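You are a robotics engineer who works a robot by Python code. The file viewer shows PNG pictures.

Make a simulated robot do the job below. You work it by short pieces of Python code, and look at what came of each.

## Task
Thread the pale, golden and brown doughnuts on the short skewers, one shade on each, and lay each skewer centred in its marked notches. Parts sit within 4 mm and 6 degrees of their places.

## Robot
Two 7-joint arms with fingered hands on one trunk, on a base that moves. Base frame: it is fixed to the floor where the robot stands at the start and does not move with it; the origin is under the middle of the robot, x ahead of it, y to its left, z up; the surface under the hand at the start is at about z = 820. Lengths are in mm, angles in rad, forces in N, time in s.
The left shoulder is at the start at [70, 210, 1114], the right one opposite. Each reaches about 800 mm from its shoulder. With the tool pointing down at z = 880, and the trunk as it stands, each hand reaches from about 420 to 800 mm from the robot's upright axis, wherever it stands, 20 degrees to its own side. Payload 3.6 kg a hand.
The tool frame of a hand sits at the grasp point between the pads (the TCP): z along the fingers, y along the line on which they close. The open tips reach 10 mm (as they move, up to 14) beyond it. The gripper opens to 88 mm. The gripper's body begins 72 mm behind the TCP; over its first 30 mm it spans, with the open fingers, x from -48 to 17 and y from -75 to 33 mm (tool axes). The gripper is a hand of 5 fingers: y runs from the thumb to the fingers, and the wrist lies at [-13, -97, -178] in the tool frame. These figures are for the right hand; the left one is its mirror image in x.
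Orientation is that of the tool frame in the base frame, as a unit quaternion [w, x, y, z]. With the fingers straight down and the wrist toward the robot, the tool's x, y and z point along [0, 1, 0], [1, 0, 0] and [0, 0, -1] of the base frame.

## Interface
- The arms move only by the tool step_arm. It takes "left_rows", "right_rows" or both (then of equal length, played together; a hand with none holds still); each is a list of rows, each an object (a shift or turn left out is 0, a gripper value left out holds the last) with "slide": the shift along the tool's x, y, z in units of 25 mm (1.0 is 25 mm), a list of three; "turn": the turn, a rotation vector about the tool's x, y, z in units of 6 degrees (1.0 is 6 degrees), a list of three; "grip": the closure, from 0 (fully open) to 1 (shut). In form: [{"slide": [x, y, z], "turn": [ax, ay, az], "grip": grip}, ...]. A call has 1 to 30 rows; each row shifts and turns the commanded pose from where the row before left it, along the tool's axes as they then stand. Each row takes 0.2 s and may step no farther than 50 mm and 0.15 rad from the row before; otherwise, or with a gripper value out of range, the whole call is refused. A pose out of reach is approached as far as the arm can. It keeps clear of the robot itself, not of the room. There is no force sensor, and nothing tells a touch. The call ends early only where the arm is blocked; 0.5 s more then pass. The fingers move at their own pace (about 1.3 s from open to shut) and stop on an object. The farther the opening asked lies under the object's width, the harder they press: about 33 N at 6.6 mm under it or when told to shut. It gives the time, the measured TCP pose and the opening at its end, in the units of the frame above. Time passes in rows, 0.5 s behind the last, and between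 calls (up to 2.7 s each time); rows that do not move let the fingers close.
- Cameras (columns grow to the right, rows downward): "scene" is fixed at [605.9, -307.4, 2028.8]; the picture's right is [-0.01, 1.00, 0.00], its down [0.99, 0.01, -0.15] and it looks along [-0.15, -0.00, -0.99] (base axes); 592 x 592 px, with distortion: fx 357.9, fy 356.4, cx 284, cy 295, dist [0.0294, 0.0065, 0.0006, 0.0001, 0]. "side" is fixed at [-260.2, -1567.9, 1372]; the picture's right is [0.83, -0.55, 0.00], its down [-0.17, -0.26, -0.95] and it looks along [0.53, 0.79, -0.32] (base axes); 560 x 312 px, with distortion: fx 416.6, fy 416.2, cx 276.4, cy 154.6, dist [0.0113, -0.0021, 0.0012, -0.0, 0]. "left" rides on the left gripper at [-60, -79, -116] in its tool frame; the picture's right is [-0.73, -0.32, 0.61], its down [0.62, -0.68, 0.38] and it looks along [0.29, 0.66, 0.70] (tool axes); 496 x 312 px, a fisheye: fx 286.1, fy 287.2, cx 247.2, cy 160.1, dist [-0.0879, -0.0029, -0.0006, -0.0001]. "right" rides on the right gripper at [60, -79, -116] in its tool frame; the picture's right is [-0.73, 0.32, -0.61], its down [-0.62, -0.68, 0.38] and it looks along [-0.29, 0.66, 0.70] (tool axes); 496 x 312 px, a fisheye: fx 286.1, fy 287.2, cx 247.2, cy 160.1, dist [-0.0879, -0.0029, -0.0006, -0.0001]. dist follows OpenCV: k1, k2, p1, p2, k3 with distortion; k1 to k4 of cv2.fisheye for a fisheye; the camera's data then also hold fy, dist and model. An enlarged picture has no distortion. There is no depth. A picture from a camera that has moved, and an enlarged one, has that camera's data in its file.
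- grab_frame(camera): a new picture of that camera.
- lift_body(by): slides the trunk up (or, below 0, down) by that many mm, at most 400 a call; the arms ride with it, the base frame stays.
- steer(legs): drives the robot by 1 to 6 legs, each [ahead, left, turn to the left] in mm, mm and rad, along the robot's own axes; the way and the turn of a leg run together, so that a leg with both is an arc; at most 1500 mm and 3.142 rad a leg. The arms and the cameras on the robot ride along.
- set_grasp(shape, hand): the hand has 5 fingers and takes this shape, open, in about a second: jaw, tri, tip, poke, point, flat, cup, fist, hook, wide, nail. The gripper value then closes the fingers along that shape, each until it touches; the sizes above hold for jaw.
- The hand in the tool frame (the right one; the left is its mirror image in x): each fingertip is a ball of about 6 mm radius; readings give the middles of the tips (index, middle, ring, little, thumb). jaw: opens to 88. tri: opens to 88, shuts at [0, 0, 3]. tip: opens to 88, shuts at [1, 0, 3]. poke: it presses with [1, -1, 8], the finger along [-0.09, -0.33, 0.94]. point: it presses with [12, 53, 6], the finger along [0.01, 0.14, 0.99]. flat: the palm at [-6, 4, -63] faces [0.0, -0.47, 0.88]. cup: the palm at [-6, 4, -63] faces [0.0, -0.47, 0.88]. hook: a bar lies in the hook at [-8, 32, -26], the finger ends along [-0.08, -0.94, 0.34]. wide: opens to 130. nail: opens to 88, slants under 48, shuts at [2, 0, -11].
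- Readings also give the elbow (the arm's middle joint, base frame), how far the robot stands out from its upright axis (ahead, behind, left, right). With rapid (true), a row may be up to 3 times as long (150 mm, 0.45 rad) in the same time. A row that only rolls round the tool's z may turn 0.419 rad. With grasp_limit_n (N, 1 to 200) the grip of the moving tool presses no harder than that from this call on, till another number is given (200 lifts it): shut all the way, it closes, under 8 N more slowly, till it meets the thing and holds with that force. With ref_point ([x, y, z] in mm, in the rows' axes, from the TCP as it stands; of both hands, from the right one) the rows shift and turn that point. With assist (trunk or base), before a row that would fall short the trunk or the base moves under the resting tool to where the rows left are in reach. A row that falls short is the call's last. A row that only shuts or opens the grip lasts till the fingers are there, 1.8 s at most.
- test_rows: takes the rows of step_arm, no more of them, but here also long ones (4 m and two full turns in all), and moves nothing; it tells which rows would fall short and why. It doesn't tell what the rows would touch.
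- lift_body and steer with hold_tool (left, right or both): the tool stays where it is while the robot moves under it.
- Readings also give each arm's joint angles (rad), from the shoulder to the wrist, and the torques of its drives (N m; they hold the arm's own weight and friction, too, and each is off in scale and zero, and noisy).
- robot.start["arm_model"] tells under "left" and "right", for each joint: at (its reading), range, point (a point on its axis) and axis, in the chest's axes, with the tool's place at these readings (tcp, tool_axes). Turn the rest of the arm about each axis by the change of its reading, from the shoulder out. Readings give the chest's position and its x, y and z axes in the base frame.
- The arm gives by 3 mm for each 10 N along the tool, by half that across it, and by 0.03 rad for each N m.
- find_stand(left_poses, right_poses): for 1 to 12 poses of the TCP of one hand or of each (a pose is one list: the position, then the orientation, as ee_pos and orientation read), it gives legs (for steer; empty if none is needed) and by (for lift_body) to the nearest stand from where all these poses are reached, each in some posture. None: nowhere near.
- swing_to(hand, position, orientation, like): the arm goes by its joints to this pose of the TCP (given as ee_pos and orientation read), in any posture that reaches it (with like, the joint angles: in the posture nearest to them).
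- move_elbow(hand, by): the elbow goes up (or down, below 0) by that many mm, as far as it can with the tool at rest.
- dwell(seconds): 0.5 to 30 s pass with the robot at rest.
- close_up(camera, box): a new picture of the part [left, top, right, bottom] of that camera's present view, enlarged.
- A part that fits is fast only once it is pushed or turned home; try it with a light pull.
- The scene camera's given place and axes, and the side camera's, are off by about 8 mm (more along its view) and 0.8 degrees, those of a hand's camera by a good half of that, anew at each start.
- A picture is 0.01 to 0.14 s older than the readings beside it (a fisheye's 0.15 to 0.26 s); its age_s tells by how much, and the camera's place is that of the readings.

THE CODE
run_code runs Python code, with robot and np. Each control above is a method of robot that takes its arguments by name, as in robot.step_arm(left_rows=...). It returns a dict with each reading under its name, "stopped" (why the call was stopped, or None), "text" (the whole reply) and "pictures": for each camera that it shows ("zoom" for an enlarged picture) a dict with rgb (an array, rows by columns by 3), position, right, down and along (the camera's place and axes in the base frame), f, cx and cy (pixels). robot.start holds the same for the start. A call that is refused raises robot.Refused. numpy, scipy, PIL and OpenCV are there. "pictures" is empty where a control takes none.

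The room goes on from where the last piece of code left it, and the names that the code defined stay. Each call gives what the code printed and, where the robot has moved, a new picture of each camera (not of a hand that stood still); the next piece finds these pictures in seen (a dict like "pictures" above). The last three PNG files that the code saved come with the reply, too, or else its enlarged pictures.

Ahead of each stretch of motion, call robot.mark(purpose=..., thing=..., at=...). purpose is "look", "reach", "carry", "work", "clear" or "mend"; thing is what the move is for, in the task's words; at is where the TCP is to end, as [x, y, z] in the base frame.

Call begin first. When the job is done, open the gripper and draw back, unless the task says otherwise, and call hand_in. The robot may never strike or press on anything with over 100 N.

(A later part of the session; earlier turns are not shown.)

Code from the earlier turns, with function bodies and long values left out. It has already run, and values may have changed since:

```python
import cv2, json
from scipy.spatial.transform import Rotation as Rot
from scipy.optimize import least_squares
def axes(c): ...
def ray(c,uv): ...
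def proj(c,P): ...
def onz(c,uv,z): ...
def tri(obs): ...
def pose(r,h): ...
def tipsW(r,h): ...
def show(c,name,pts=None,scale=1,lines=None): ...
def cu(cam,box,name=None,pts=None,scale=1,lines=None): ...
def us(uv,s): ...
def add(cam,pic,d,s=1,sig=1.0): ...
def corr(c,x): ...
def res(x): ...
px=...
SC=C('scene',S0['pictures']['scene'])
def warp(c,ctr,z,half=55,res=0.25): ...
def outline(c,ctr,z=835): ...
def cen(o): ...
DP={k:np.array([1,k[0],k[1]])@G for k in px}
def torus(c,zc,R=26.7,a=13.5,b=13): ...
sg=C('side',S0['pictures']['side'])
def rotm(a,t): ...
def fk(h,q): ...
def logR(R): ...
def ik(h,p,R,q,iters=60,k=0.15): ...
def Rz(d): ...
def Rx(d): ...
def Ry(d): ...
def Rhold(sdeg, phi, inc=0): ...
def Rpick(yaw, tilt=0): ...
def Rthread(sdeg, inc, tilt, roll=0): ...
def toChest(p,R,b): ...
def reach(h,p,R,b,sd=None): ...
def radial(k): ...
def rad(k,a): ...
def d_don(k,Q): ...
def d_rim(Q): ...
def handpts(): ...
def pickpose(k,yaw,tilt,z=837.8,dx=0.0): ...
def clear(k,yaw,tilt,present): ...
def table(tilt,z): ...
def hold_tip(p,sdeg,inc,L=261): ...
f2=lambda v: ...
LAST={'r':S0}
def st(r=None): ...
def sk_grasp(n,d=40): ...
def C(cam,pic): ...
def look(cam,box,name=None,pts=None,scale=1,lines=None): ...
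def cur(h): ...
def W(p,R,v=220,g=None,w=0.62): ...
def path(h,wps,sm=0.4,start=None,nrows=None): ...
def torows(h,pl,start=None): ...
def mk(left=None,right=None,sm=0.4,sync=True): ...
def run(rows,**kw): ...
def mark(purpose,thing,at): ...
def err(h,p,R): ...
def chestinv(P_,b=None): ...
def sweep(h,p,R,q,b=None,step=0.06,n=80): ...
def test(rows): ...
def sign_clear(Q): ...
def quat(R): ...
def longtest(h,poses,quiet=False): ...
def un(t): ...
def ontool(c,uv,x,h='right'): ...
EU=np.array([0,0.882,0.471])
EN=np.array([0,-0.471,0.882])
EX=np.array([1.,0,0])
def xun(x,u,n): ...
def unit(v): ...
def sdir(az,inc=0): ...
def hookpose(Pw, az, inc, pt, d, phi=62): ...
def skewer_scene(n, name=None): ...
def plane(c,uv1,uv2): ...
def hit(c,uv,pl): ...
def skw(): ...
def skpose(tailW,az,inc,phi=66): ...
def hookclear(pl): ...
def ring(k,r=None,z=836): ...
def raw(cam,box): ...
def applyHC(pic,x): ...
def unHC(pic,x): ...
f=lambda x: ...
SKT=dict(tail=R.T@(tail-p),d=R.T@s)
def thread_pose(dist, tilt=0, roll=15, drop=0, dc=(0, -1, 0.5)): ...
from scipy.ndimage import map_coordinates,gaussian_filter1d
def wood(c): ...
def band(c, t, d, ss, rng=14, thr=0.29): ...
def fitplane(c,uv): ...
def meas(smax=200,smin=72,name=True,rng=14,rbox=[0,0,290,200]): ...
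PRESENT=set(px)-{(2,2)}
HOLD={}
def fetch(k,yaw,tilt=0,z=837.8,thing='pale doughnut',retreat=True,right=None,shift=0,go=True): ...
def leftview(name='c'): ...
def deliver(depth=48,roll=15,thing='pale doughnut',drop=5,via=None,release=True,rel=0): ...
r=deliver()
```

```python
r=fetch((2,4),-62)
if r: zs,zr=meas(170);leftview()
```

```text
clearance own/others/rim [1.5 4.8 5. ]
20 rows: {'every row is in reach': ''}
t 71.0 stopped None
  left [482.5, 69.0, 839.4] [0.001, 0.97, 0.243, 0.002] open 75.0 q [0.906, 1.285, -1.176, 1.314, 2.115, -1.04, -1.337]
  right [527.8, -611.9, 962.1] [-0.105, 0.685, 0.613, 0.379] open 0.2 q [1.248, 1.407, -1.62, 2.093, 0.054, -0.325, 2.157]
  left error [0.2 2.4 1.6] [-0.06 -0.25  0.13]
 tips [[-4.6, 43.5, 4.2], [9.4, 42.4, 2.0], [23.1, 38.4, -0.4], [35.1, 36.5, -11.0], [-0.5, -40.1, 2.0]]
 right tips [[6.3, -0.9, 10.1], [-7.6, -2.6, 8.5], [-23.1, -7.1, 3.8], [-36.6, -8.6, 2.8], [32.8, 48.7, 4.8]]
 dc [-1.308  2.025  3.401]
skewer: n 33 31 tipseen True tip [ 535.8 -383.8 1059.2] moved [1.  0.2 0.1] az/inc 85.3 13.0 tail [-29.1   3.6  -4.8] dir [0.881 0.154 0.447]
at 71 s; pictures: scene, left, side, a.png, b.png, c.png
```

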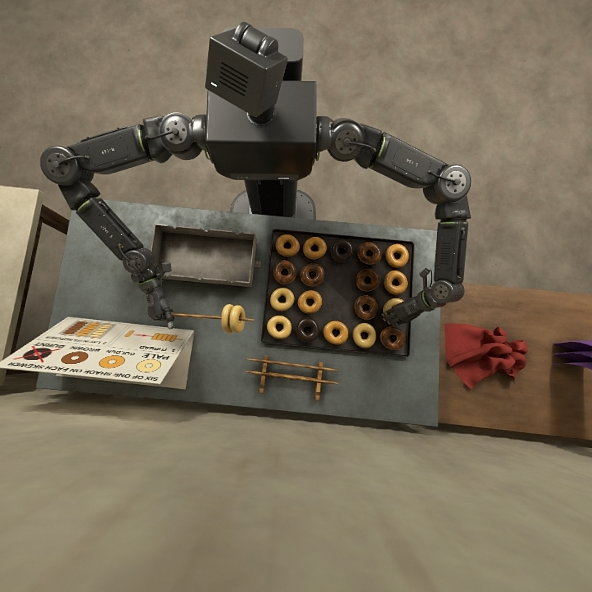

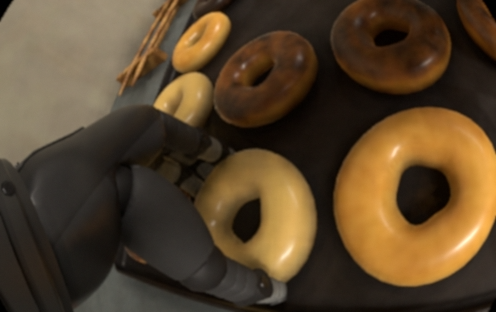

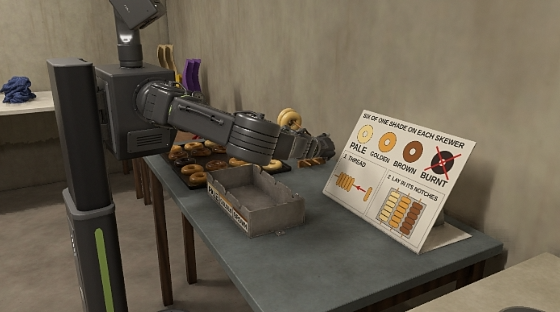

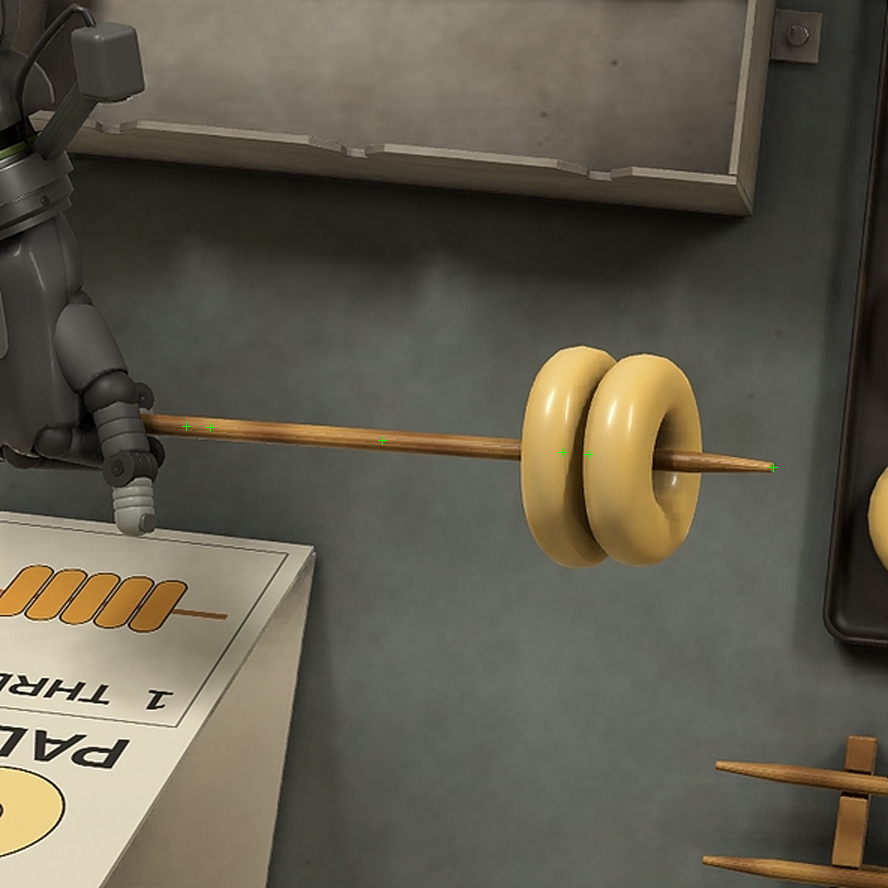

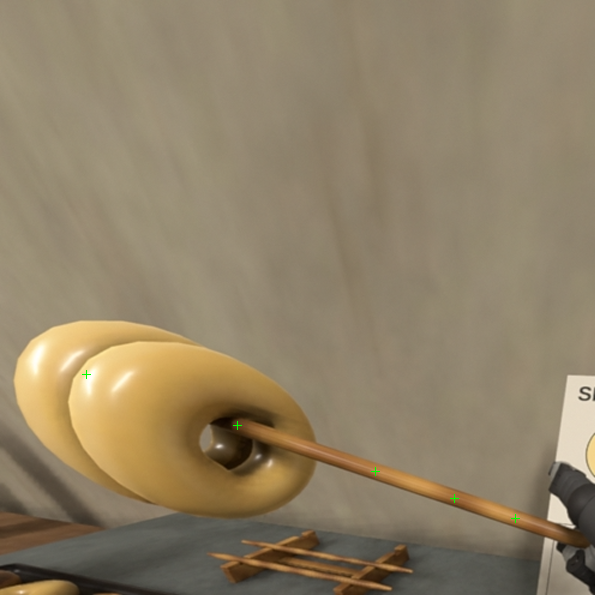

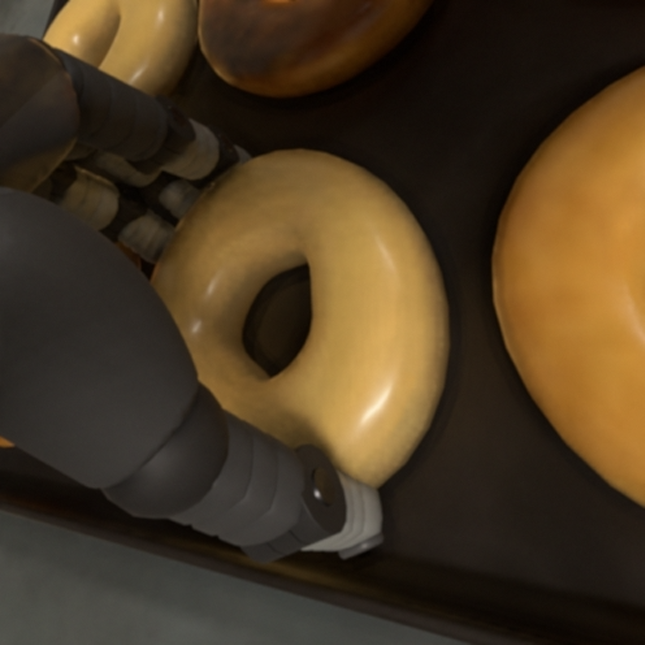

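```python
r=deliver(drop=7)
if r: zs,zr=meas(150,rng=18);leftview()
```

```text
23 rows: {'every row is in reach': ''}
t 76.7 stopped None
  left [531.6, -426.3, 1039.2] [0.475, 0.641, 0.453, -0.398] open 85.3 q [1.248, 0.675, -1.541, 1.826, 2.381, 0.148, 0.136]
  right [529.4, -612.7, 963.4] [-0.104, 0.686, 0.613, 0.379] open 0.2 q [1.244, 1.407, -1.62, 2.093, 0.047, -0.326, 2.162]
  left error [-3.1 -0.4 -2.9] [0.52 0.16 0.1 ]
 right tips [[6.0, -0.3, 9.1], [-7.6, -2.6, 8.5], [-23.1, -7.1, 3.8], [-36.6, -8.6, 2.8], [32.8, 48.7, 4.8]]
skewer: n 26 25 tipseen True tip [ 539.6 -383.6 1054.9] moved [ 1.8  0.8 -5.2] az/inc 84.6 12.2 tail [-29.8   2.   -3.3] dir [0.874 0.166 0.457]
at 77 s; pictures: scene, left, side, a.png, b.png, c.png
```

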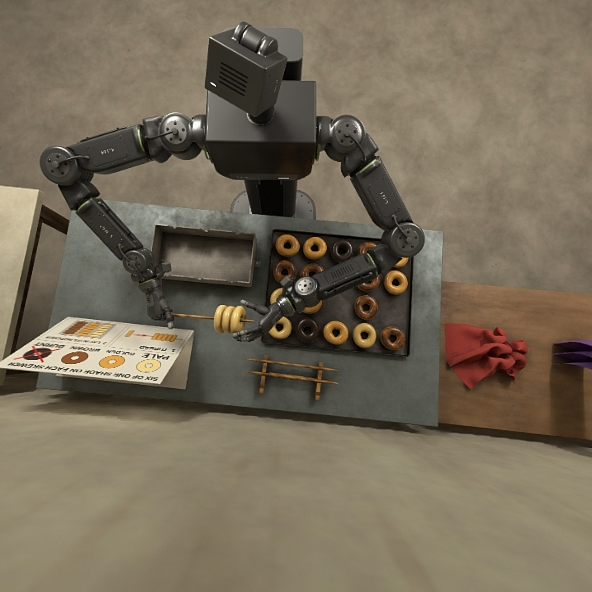

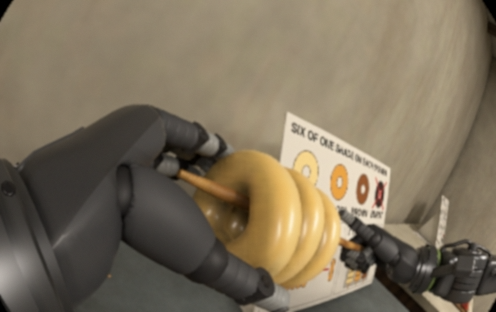

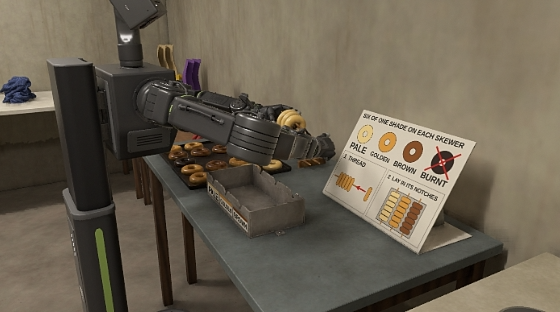

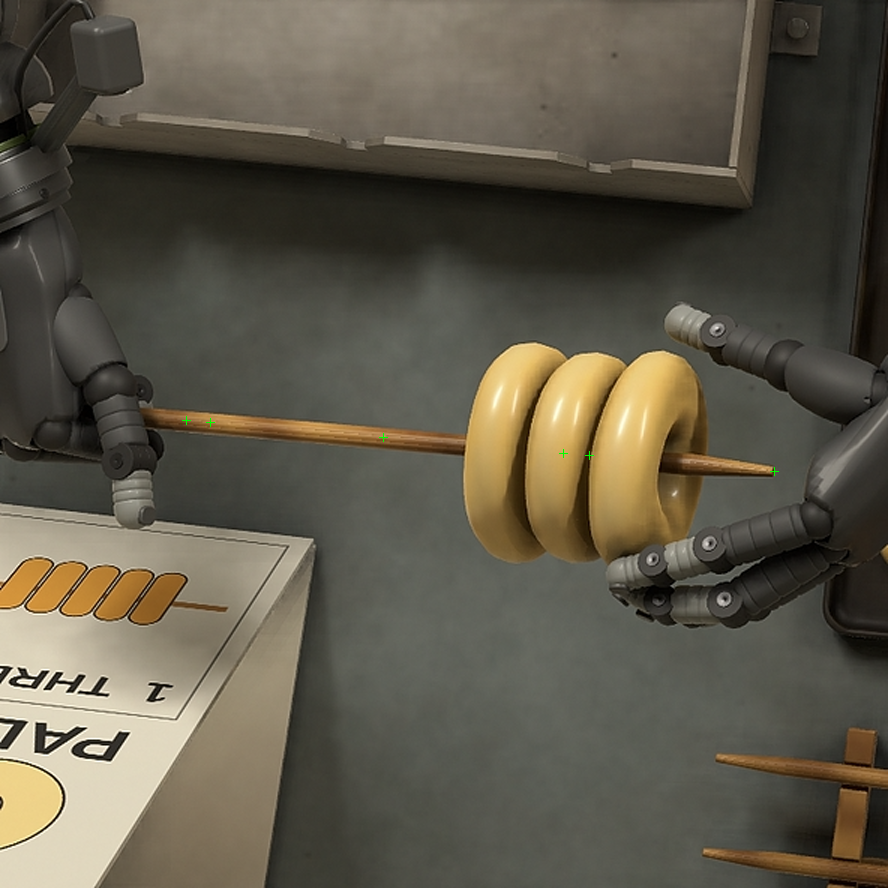

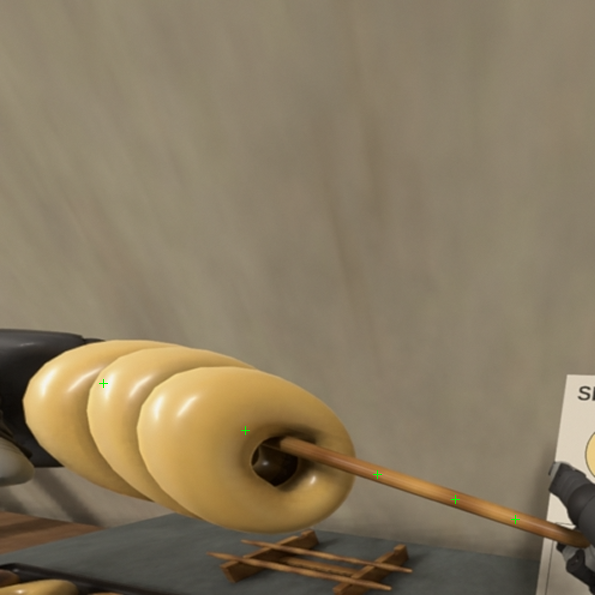

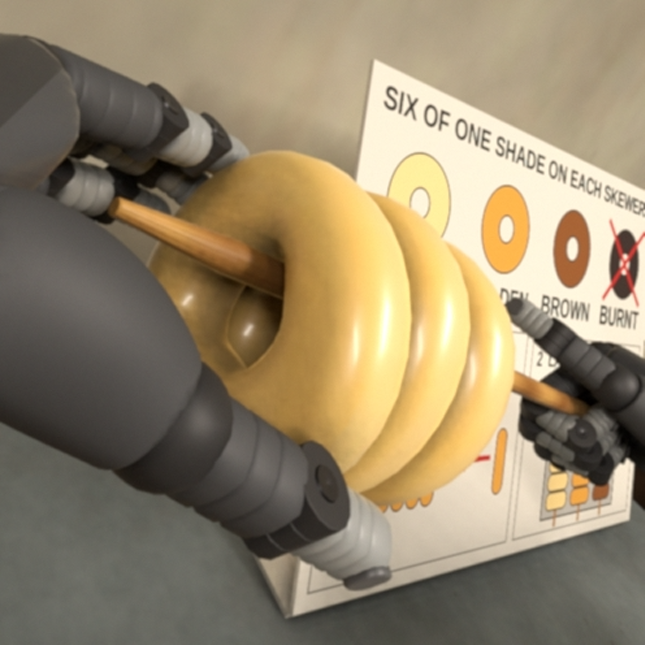

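```python
r=fetch((3,3),-68,z=837.3)
if r: zs,zr=meas(150);leftview()
```

```text
clearance own/others/rim [4.4 3.2 3. ]
20 rows: {'every row is in reach': ''}
t 81.6 stopped None
  left [569.5, -36.8, 834.4] [0.003, 0.982, 0.191, 0.0] open 79.5 q [1.047, 0.915, -1.183, 1.101, 1.93, -1.114, -1.236]
  right [529.4, -612.3, 963.5] [-0.104, 0.686, 0.613, 0.379] open 0.2 q [1.237, 1.405, -1.616, 2.091, 0.035, -0.325, 2.171]
  left error [ 1.8 -1.  -2.9] [-0.34 -0.07  0.01]
 tips [[-5.5, 45.9, 2.9], [9.0, 39.2, 3.8], [23.5, 38.7, -0.7], [36.4, 46.4, -15.1], [-0.2, -48.1, 2.3]]
 right tips [[6.0, -0.3, 9.1], [-7.6, -2.6, 8.5], [-23.1, -7.1, 3.8], [-36.6, -8.6, 2.8], [32.8, 48.7, 4.8]]
 dc [-1.329 -1.605 -1.608]
skewer: n 26 25 tipseen True tip [ 540.5 -383.2 1055. ] moved [ 0.9 -0.   0. ] az/inc 84.4 12.2 tail [-29.7   1.9  -3.2] dir [0.874 0.17  0.456]
at 82 s; pictures: scene, left, side, a.png, b.png, c.png
```

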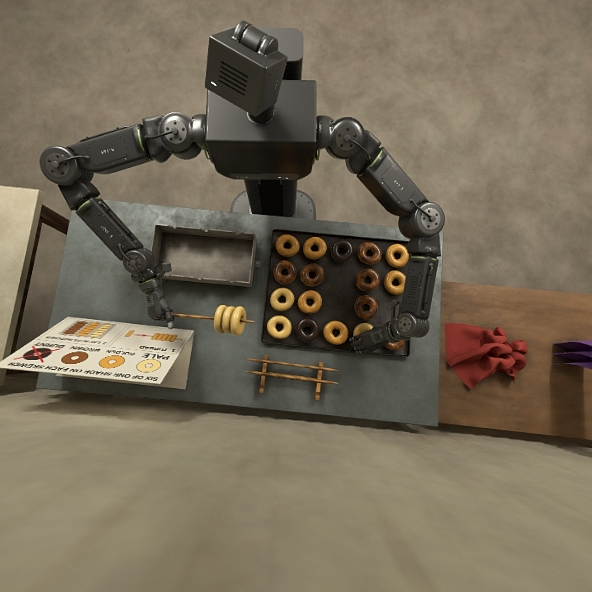

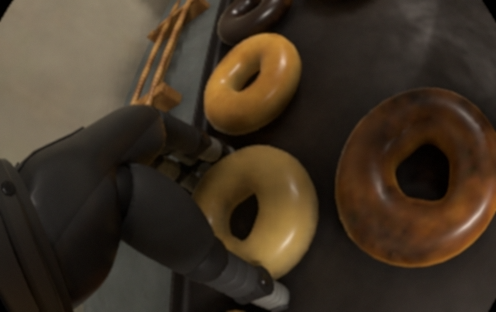

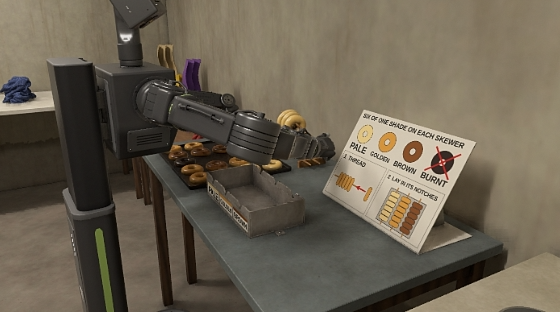

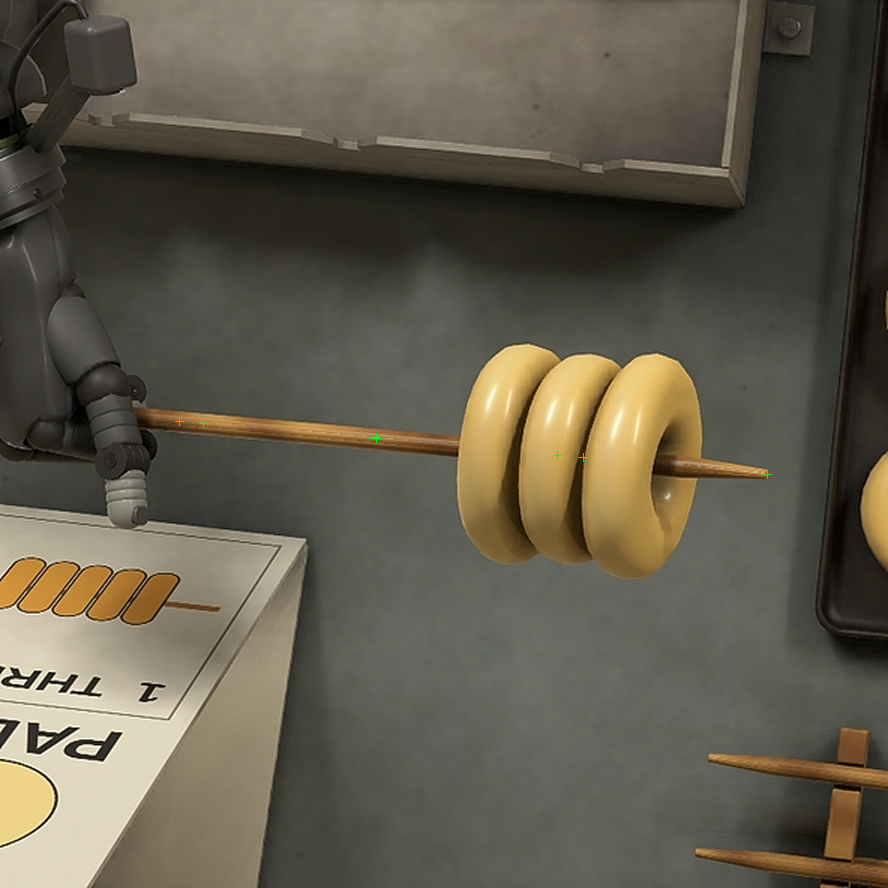

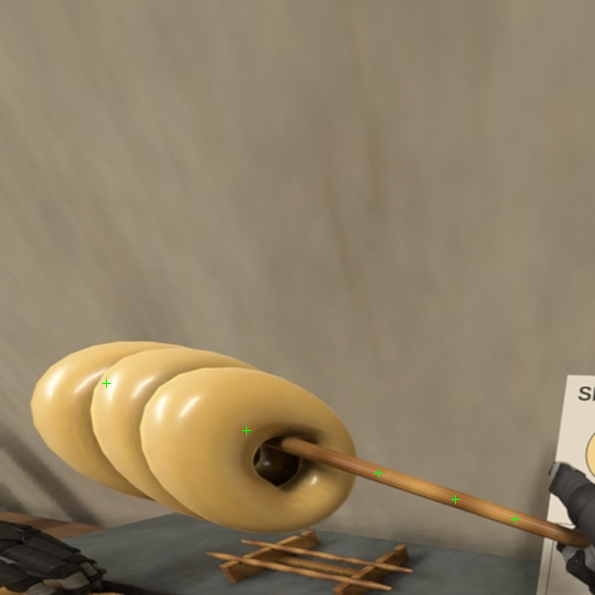

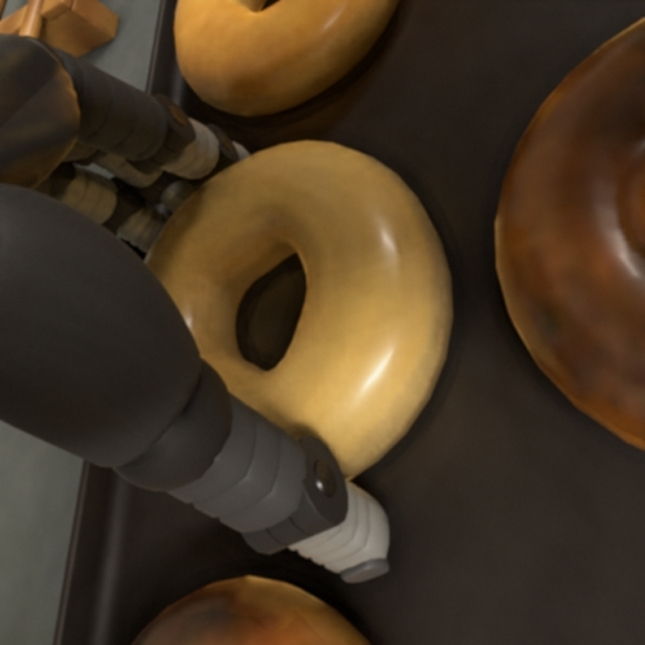

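```python
LG=[([465.2,-123.1,897.1],[-0.002,0.978,0.207,-0.001],(0,0,0),(0,0,0)),
([465.4,-120.5,836.0],[0.002,0.978,0.207,0.001],(0.1,0.9,-1.3),(-0.2,-0.16,-0.1)),
([531.6,-363.9,1086.2],[0.463,0.651,0.474,-0.371],(1.5,-1.1,0.1),(0.25,-0.24,0.14)),
([524.3,-427.4,1058.3],[0.46,0.649,0.476,-0.375],(-2.4,1.7,-1.2),(0.23,0.41,0.06)),
([373.2,-114.2,836.8],[0.004,0.934,0.358,0.0],(1.7,-1.2,-1.0),(-0.43,-0.16,-0.06)),
([530.5,-432.8,1048.4],[0.474,0.641,0.461,-0.39],(1.3,-2.9,0.1),(-0.01,0.17,0.13)),
([482.5,69.0,839.4],[0.001,0.97,0.243,0.002],(0.2,2.4,1.6),(-0.06,-0.25,0.13)),
([531.6,-426.3,1039.2],[0.475,0.641,0.453,-0.398],(-3.1,-0.4,-2.9),(0.52,0.16,0.1)),
([569.5,-36.8,834.4],[0.003,0.982,0.191,0.0],(1.8,-1,-2.9),(-0.34,-0.07,0.01))]
def H4(p,R): M=np.eye(4);M[:3,:3]=R;M[:3,3]=p;return M
Ms=[H4(p,Rot.from_quat(q[1:]+q[:1]).as_matrix()) for p,q,_,_ in LG]
Ts=[H4(M[:3,3]-e,Rot.from_rotvec(-np.radians(er)).as_matrix()@M[:3,:3]) for M,(_,_,e,er) in zip(Ms,LG)]
def chain(x):
    Cc=H4(Ms[0][:3,3]+x[:3],Rot.from_rotvec(np.radians(x[3:])).as_matrix()@Ms[0][:3,:3]);E=[]
    for i in range(len(Ms)):
        if i: Cc=Cc@np.linalg.inv(Ms[i-1])@Ts[i]
        E.append(np.r_[Ms[i][:3,3]-Cc[:3,3],np.degrees(logR(Ms[i][:3,:3]@Cc[:3,:3].T))])
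    return np.array(E),Cc
s_=least_squares(lambda x:(chain(x)[0]*[1,1,1,4,4,4]).ravel(),np.zeros(6));E,Cc=chain(s_.x);print(E.round(2));print(Cc[:3,3])
```

```text
[[ 0.95 -1.15  0.47 -0.02  0.12 -0.13]
 [ 0.93 -0.27 -0.84 -0.22 -0.04 -0.23]
 [ 1.29 -0.69  0.22  0.03 -0.28 -0.09]
 [-1.08  1.04 -1.04  0.26  0.13 -0.03]
 [ 0.27  0.94 -0.24 -0.17 -0.03 -0.09]
 [ 0.97 -1.6   0.85 -0.18  0.14  0.04]
 [ 0.31  0.13  1.04 -0.24 -0.11  0.17]
 [-1.71  0.71  0.27  0.28  0.05  0.27]
 [-1.92  0.89 -0.73 -0.06 -0.02  0.28]]
[571.424 -37.689 835.126]
at 82 s; pictures: none, as the robot has not moved
```

```python
CMD={'left':(Cc[:3,3].copy(),Cc[:3,:3].copy()),'right':cur('right')}
CMD['right']=(np.array([528.5,-612.3,962.8]),Rot.from_quat([0.685,0.613,0.3795,-0.105]).as_matrix())
GAIN={'left':0.12,'right':0.35}
_path,_torows=path,torows
def path(h,wps,sm=0.4,start=None,nrows=None): return _path(h,wps,sm,start or CMD[h],nrows)
def torows(h,pl,start=None): return _torows(h,pl,start or CMD[h])
def run(rows,**kw):
    r=robot.step_arm(**rows,**kw);LAST['r']=r;st()
    for key,rs in rows.items():
        h=key[:-5];p,R=CMD[h];moved=False
        for row in rs:
            if 'slide' in row: p=p+R@np.array(row['slide'])*25;moved=True
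            if 'turn' in row: R=R@Rot.from_rotvec(np.radians(np.array(row['turn'])*6)).as_matrix()
        pm,Rm=cur(h);a=GAIN[h] if moved else 0
        if r['stopped'] or np.linalg.norm(pm-p)>6: print('!! pose differs',h,(pm-p).round(1));a=1
        CMD[h]=(p+a*(pm-p),Rot.from_rotvec(a*logR(Rm@R.T)).as_matrix()@R)
    return r
p,R=CMD['left']
rows=mk(left=[W(p+[0,0,3],R,v=30,g=1.0)],sm=0.1);rows['left_rows']+=[{},{},{}]
mark('mend','pale doughnut',p+[0,0,3])
r=run(rows,grasp_limit_n=10);print(r['left_fingertips']);leftview()
```

```text
t 82.8 stopped None
  left [569.9, -36.3, 837.1] [0.003, 0.982, 0.191, 0.0] open 75.5 q [1.051, 0.918, -1.182, 1.11, 1.927, -1.117, -1.227]
  right [529.5, -612.4, 963.5] [-0.104, 0.686, 0.613, 0.379] open 0.2 q [1.237, 1.405, -1.616, 2.091, 0.035, -0.326, 2.171]
[[-5.7, 43.6, 3.5], [8.7, 39.2, 2.8], [23.3, 37.5, 0.0], [35.8, 41.3, -13.2], [0.0, -43.2, 3.4]]
at 83 s; pictures: scene, left, side, c.png
```

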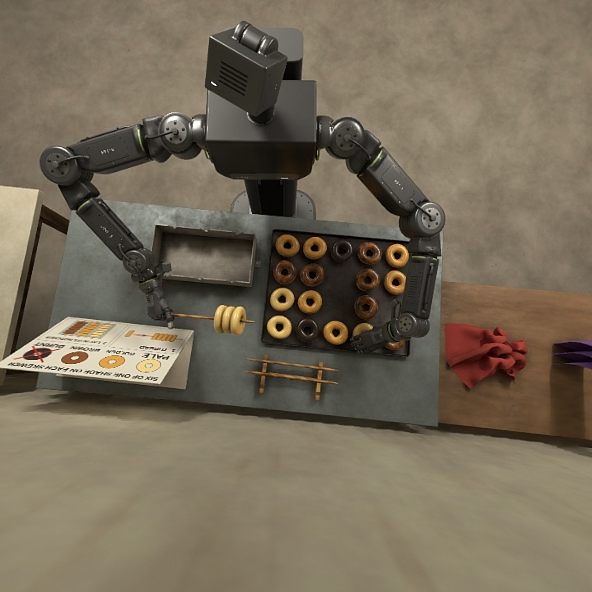

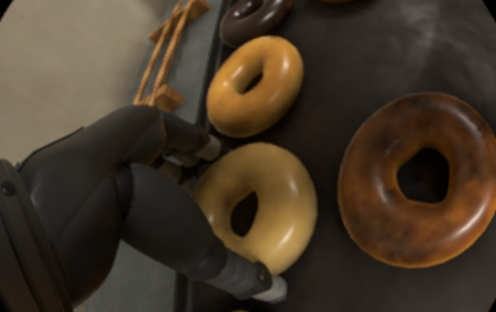

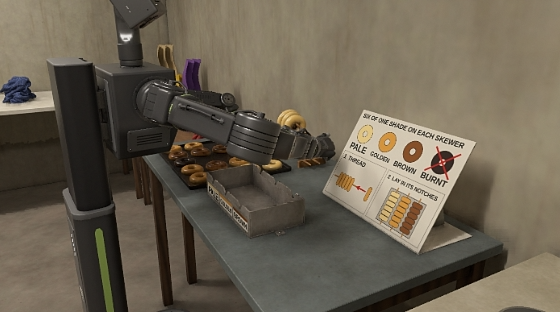

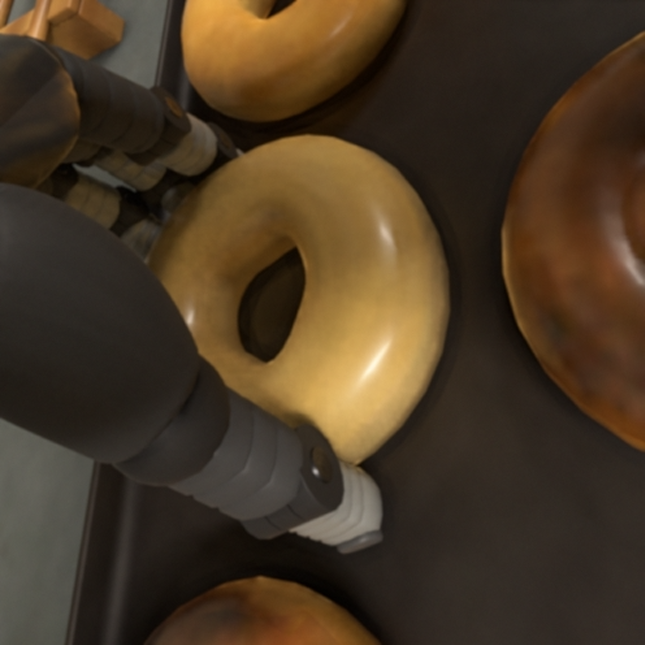

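```python
HOLD['dc']=np.array([-1.3,0,-0.5])
_tp=thread_pose
BIAS=[2.0]
def thread_pose(dist,tilt=0,roll=15,drop=0,dc=(0,-1,0.5)):
    p,R=_tp(dist,tilt,roll,drop,dc);return p+np.array([BIAS[0]*min(drop,5)/5,0,0]),R
r=deliver(drop=7)
if r: zs,zr=meas(128,rng=16);leftview()
```

```text
23 rows: {'every row is in reach': ''}
t 88.7 stopped None
  left [535.6, -429.2, 1037.0] [0.48, 0.64, 0.444, -0.405] open 85.1 q [1.155, 0.651, -1.436, 1.782, 2.358, 0.084, 0.101]
  right [529.4, -612.7, 963.2] [-0.104, 0.686, 0.613, 0.379] open 0.2 q [1.239, 1.405, -1.618, 2.091, 0.037, -0.326, 2.168]
  left error [-2.8 -0.1  0.6] [ 0.04 -0.1   0.21]
 right tips [[6.0, -0.3, 9.1], [-7.6, -2.6, 8.5], [-23.1, -7.1, 3.8], [-36.6, -8.6, 2.8], [32.8, 48.7, 4.8]]
skewer: n 19 17 tipseen True tip [ 545.6 -383.  1049.5] moved [ 5.   0.6 -5.3] az/inc 83.3 11.0 tail [-29.3   1.1  -3.7] dir [0.862 0.19  0.47 ]
at 89 s; pictures: scene, left, side, a.png, b.png, c.png
```

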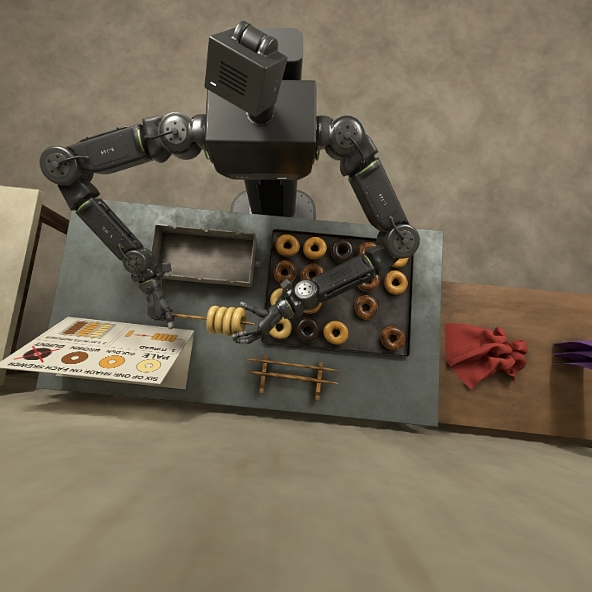

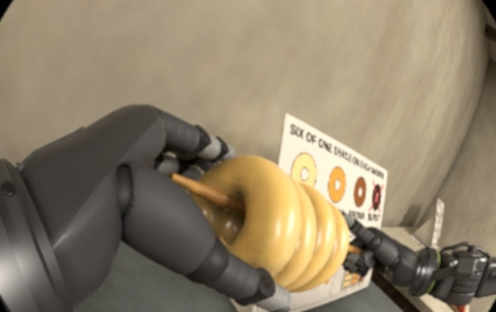

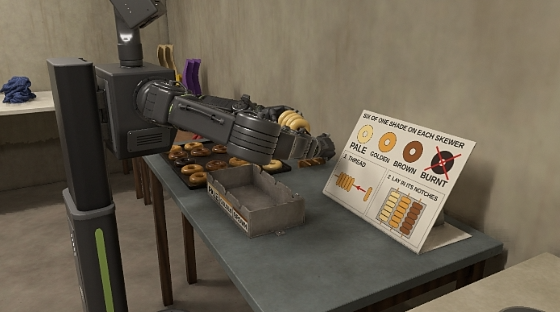

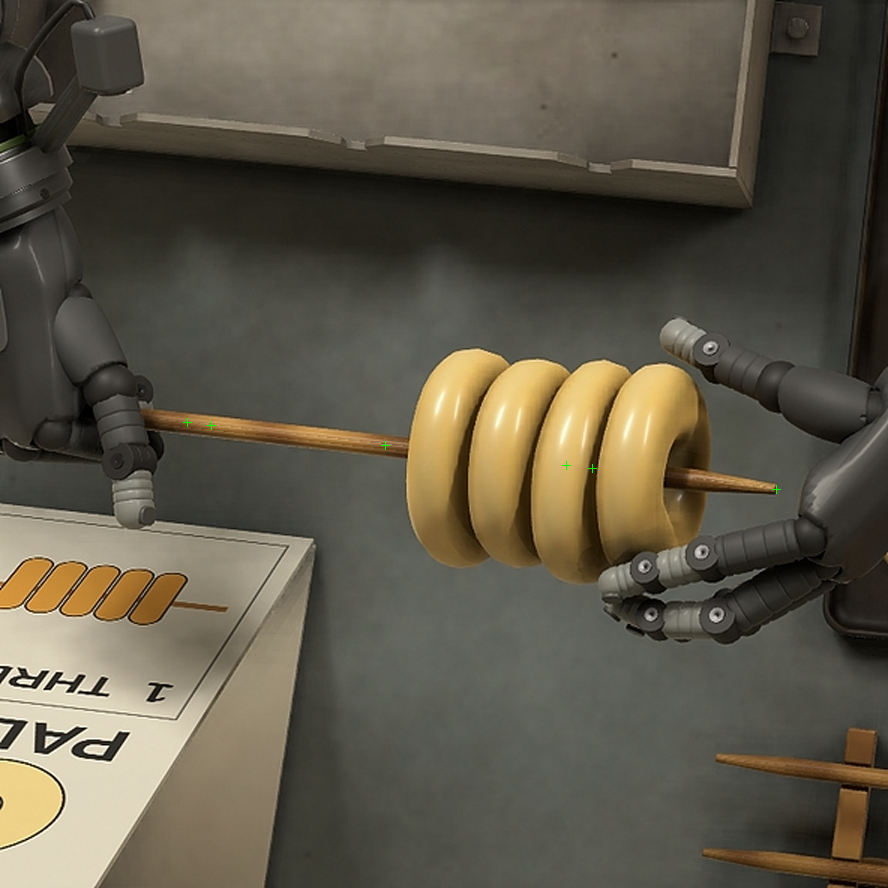

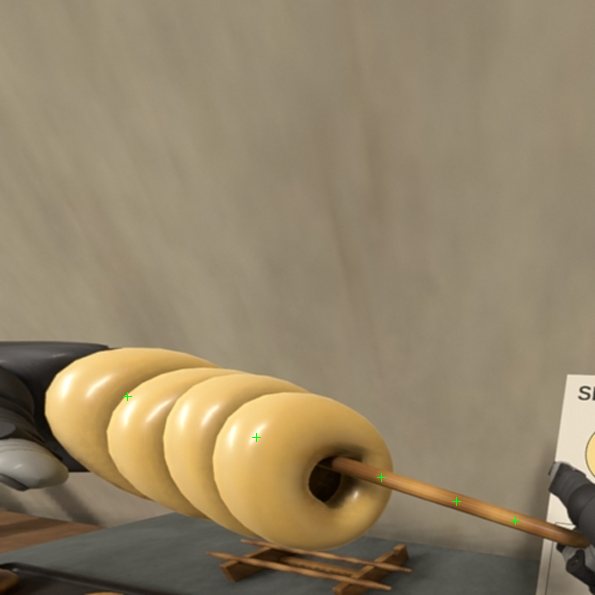

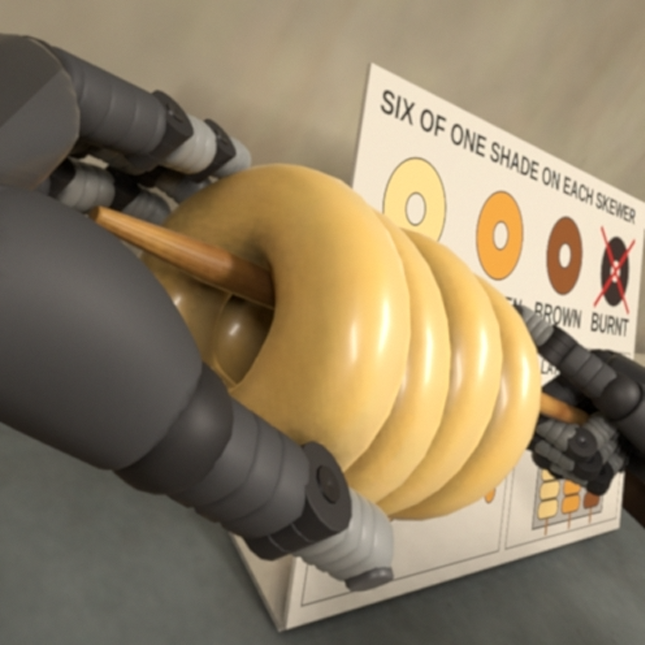

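```python
LH=np.array([[-5,56,4],[9,57,4],[23,56,2],[38,54,-14],[0,-56,3],[-10,50,-30],[9,58,-32],[40,45,-40],[-15,30,-65],[45,25,-72],[0,33,-75],[-12,-45,-40],[-17,-10,-75],[48,-20,-90],[-22,-50,-115],[48,-50,-115],[13,-22,-135],[-72,-79,-116],[-60,-65,-105],[13,-55,-205],[-40,-97,-178],[66,-97,-178]],float)
def lclear(pl,ring_=False):
    t,d,tip=skw();pts=LH
    if ring_:
        a=np.linspace(0,2*np.pi,16,endpoint=False);pts=np.r_[LH,np.c_[41*np.cos(a),41*np.sin(a),np.full(16,6)]]
    out=[]
    for p,R,_ in pl:
        Q=p+pts@R.T-t;s_=Q@d;rr=np.linalg.norm(Q-np.outer(s_,d),axis=1)
        d1=np.hypot(rr,np.maximum(s_-301,0));d2=np.hypot(np.maximum(rr-52,0),np.maximum(s_-270,0))
        out.append(int(min(d1.min(),d2.min())))
    return out
def fetch(k,yaw,tilt=0,z=837.8,thing='pale doughnut',retreat=True,right=None,shift=0,go=True,via=None):
    pk,Rk=pickpose(k,yaw,tilt,z);pk=pk+shift*Rz(yaw)[:,0]
    w=[]
    if retreat:
        t,d,tip=skw();p,R=CMD['left'];w.append(W(p+d*((tip-p)@d+28),R,v=170))
    if via is not None: w.append(via(w[-1]['R'] if w else CMD['left'][1],Rk))
    w+=[W(pk+[0,0,62],Rk,v=230,w=0.7),W(pk+[0,0,20],Rk,v=150),W(pk,Rk,v=75)]
    rows=mk(left=w,right=right)
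    print('clearance own/others/rim',np.round(clear(k,yaw,tilt,PRESENT),1),'skewer',lclear(path('left',w)))
    for h in rows: rows[h]+=[{},{'grip':1.0} if h=='left_rows' else {}]
    if not test(rows) or not go: return None
    mark('reach',thing,pk)
    r=run(rows,grasp_limit_n=10) if right is None else run(rows)
    err('left',pk,Rk);print(' tips',r['left_fingertips']);print(' right tips',np.array([un(t) for t in r['right_fingertips']]).round(1).tolist())
    p,R=cur('left');HOLD.update(k=k,tilt=tilt,dc=R.T@(np.r_[DP[k],836]-p),R=R,p=p);PRESENT.discard(k);print(' dc',HOLD['dc'])
    return r
def slerp(Ra,Rb,f): return Ra@Rot.from_rotvec(f*logR(Ra.T@Rb)).as_matrix()
for y in(-72,-68,-64,-60,26,30): print(y,np.round(clear((3,0),y,0,PRESENT),1))
via30=lambda Ra,Rb:W([548,-310,985],slerp(Ra,Rb,0.5),w=0.7)
fetch((3,0),-66,via=via30,shift=-1.5,go=False)
```

```text
-72 [ 2.9  4.7 -0.9]
-68 [3.1 7.3 0.3]
-64 [ 3.3 10.1  1. ]
-60 [ 3.5 13.1 -1. ]
26 [3.3 5.1 1.6]
30 [3.1 3.1 3.2]
clearance own/others/rim [3.2 8.7 0.9] skewer [1, 13, 42, 55, 53, 53, 57, 58, 57, 56, 59, 57, 60, 61, 70, 85, 95, 98]
20 rows: {'every row is in reach': ''}
at 89 s; pictures: scene, side
```

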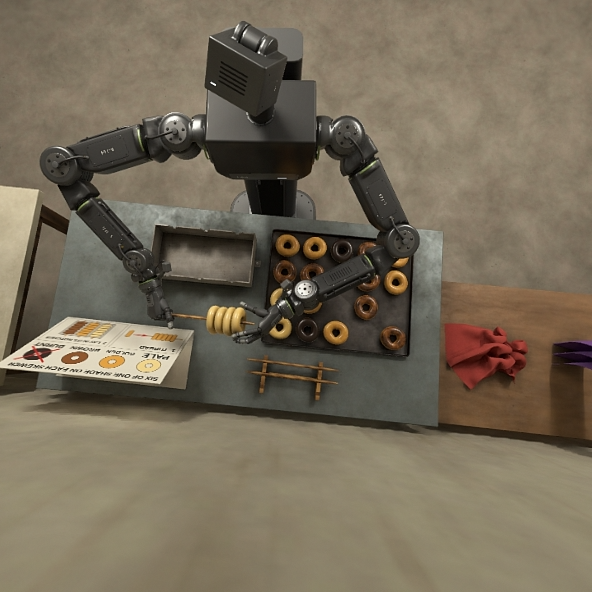

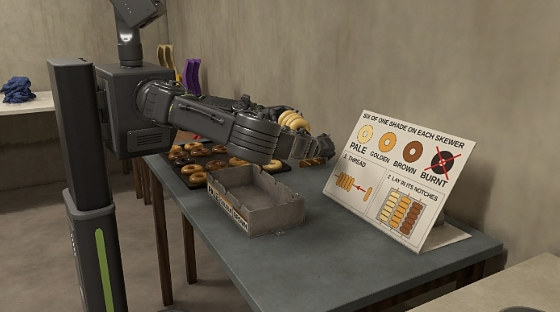

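```python
r=fetch((3,0),-65,via=via30,shift=-2,z=838.2)
if r: zs,zr=meas(128);leftview()
```

```text
clearance own/others/rim [3.2 9.4 1.3] skewer [1, 13, 42, 55, 53, 54, 57, 58, 57, 56, 59, 57, 60, 62, 70, 85, 95, 98]
20 rows: {'every row is in reach': ''}
t 93.6 stopped None
  left [539.3, -314.8, 838.1] [-0.002, 0.976, 0.217, -0.001] open 77.0 q [1.306, 0.602, -1.656, 1.552, 1.485, -0.7, -0.22]
  right [529.4, -612.7, 963.0] [-0.105, 0.686, 0.612, 0.379] open 0.2 q [1.239, 1.405, -1.618, 2.091, 0.038, -0.326, 2.168]
  left error [-2.   1.1 -0.1] [0.2  0.16 0.07]
 tips [[-4.9, 46.7, 2.6], [8.9, 40.1, 3.2], [23.0, 38.8, 0.1], [34.3, 28.9, -9.1], [0.3, -48.8, 2.2]]
 right tips [[6.1, 0.9, 10.6], [-7.9, -1.8, 10.0], [-23.6, -4.9, 6.7], [-37.7, -6.3, 4.9], [32.8, 48.7, 4.8]]
 dc [1.364 3.892 2.082]
Traceback (most recent call last):
  File "code55", line 3, in <module>
    if r: zs,zr=meas(128);leftview()
                ~~~~^^^^^
  File "code45", line 29, in meas
    us_=band(zs,t,d,np.r_[np.arange(smin+5,smax,3)],rng);ps=fitplane(zs,us_)
                                                            ~~~~~~~~^^^^^^^^
  File "code45", line 20, in fitplane
    r_=ray(c,uv);keep=np.ones(len(r_),bool)
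  File "code3", line 14, in ray
    else: n=cv2.undistortPoints(uv,K,None)
            ~~~~~~~~~~~~~~~~~~~^^^^^^^^^^^
cv2.error: OpenCV(4.12.0) /io/opencv/modules/calib3d/src/undistort.dispatch.cpp:347: error: (-215:Assertion failed) CV_IS_MAT(_src) && CV_IS_MAT(_dst) && (_src->rows == 1 || _src->cols == 1) && (_dst->rows == 1 || _dst->cols == 1) && _src->cols + _src->rows - 1 == _dst->rows + _dst->cols - 1 && (CV_MAT_TYPE(_src->type) == CV_32FC2 || CV_MAT_TYPE(_src->type) == CV_64FC2) && (CV_MAT_TYPE(_dst->type) == CV_32FC2 || CV_MAT_TYPE(_dst->type) == CV_64FC2) in function 'cvUndistortPointsInternal'
at 94 s; pictures: scene, left, side, 228_zoom.png, 229_zoom.png
```

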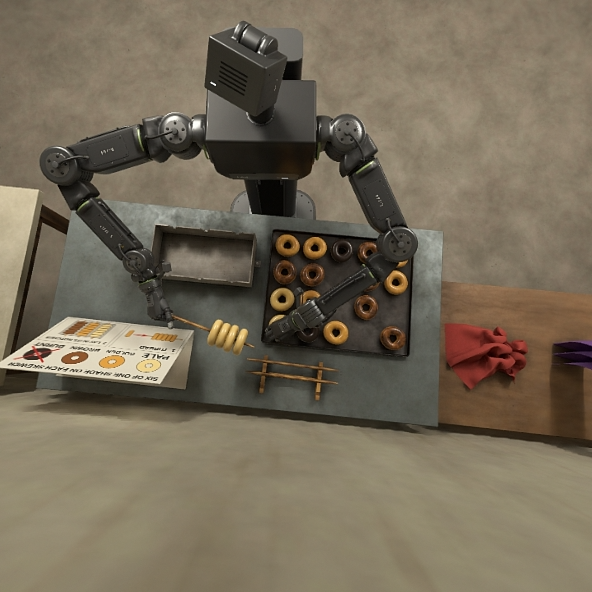

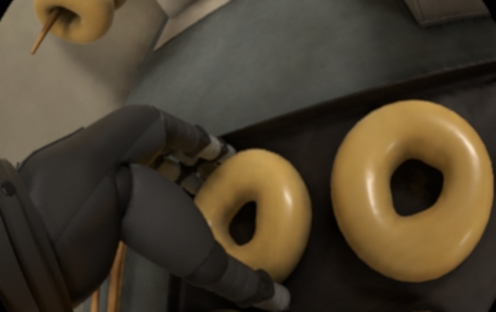

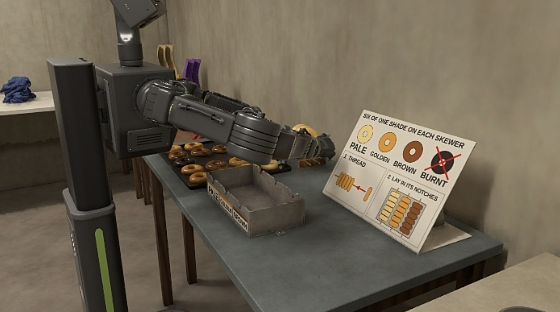

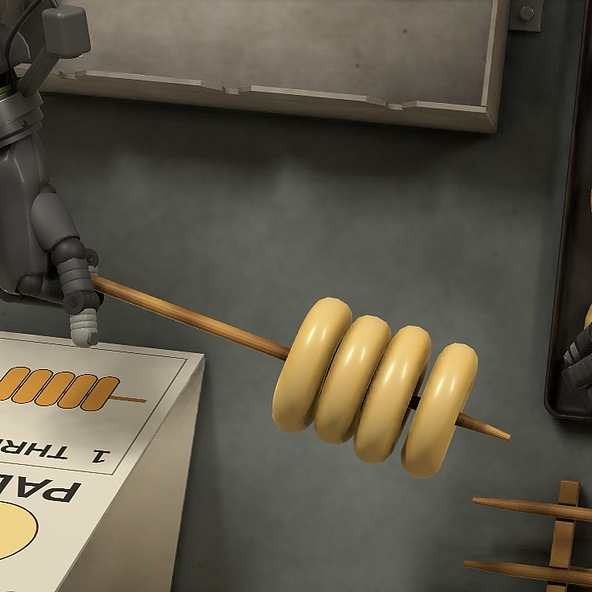

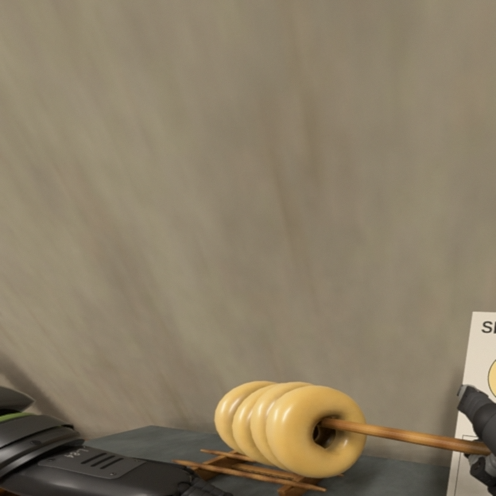

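```python
t,d,tip=skw()
u,v=proj(SC,t+175*d);zs=look('scene',[u-58,v-58,u+58,v+58])
zr=look('right',[0,0,290,200])
pl=plane(zr,(335,423),(480,449))
tip=hit(zs,(510,438),pl);q_=hit(zs,(97,282),pl);s=unit(tip-q_);tail=tip-301*s
p,R=cur('right');print(tip,tail,s,np.degrees(np.arcsin(s[2])))
SKT.update(tail=R.T@(tail-p),d=R.T@s)
zs,zr=meas(140,name=False)
t,d,tip=skw()
u,v=proj(SC,t+30*d);look('scene',[u-22,v-25,u+28,v+25],'a',np.array([t]),1.5,lines=[np.array([t,tip])])
look('right',[220,60,400,260],'b',np.array([t]),1.8,lines=[np.linspace(t,tip,20)])
u,v=proj(sg,t+30*d);look('side',[u-40,v-25,u+25,v+15],'c',np.array([t]),2,lines=[np.array([t,tip])])
```

```text
[ 607.897 -388.608  981.076] [ 504.121 -670.233 1003.847] [ 0.345  0.936 -0.076] -4.338568456868853
skewer: n 21 21 tipseen True tip [ 606.7 -388.5  980.3] moved [-1.2  0.1 -0.8] az/inc 70.0 -4.6 tail [-16.2  -5.6  -8.9] dir [0.648 0.422 0.634]
at 98 s; pictures: a.png, b.png, c.png
```

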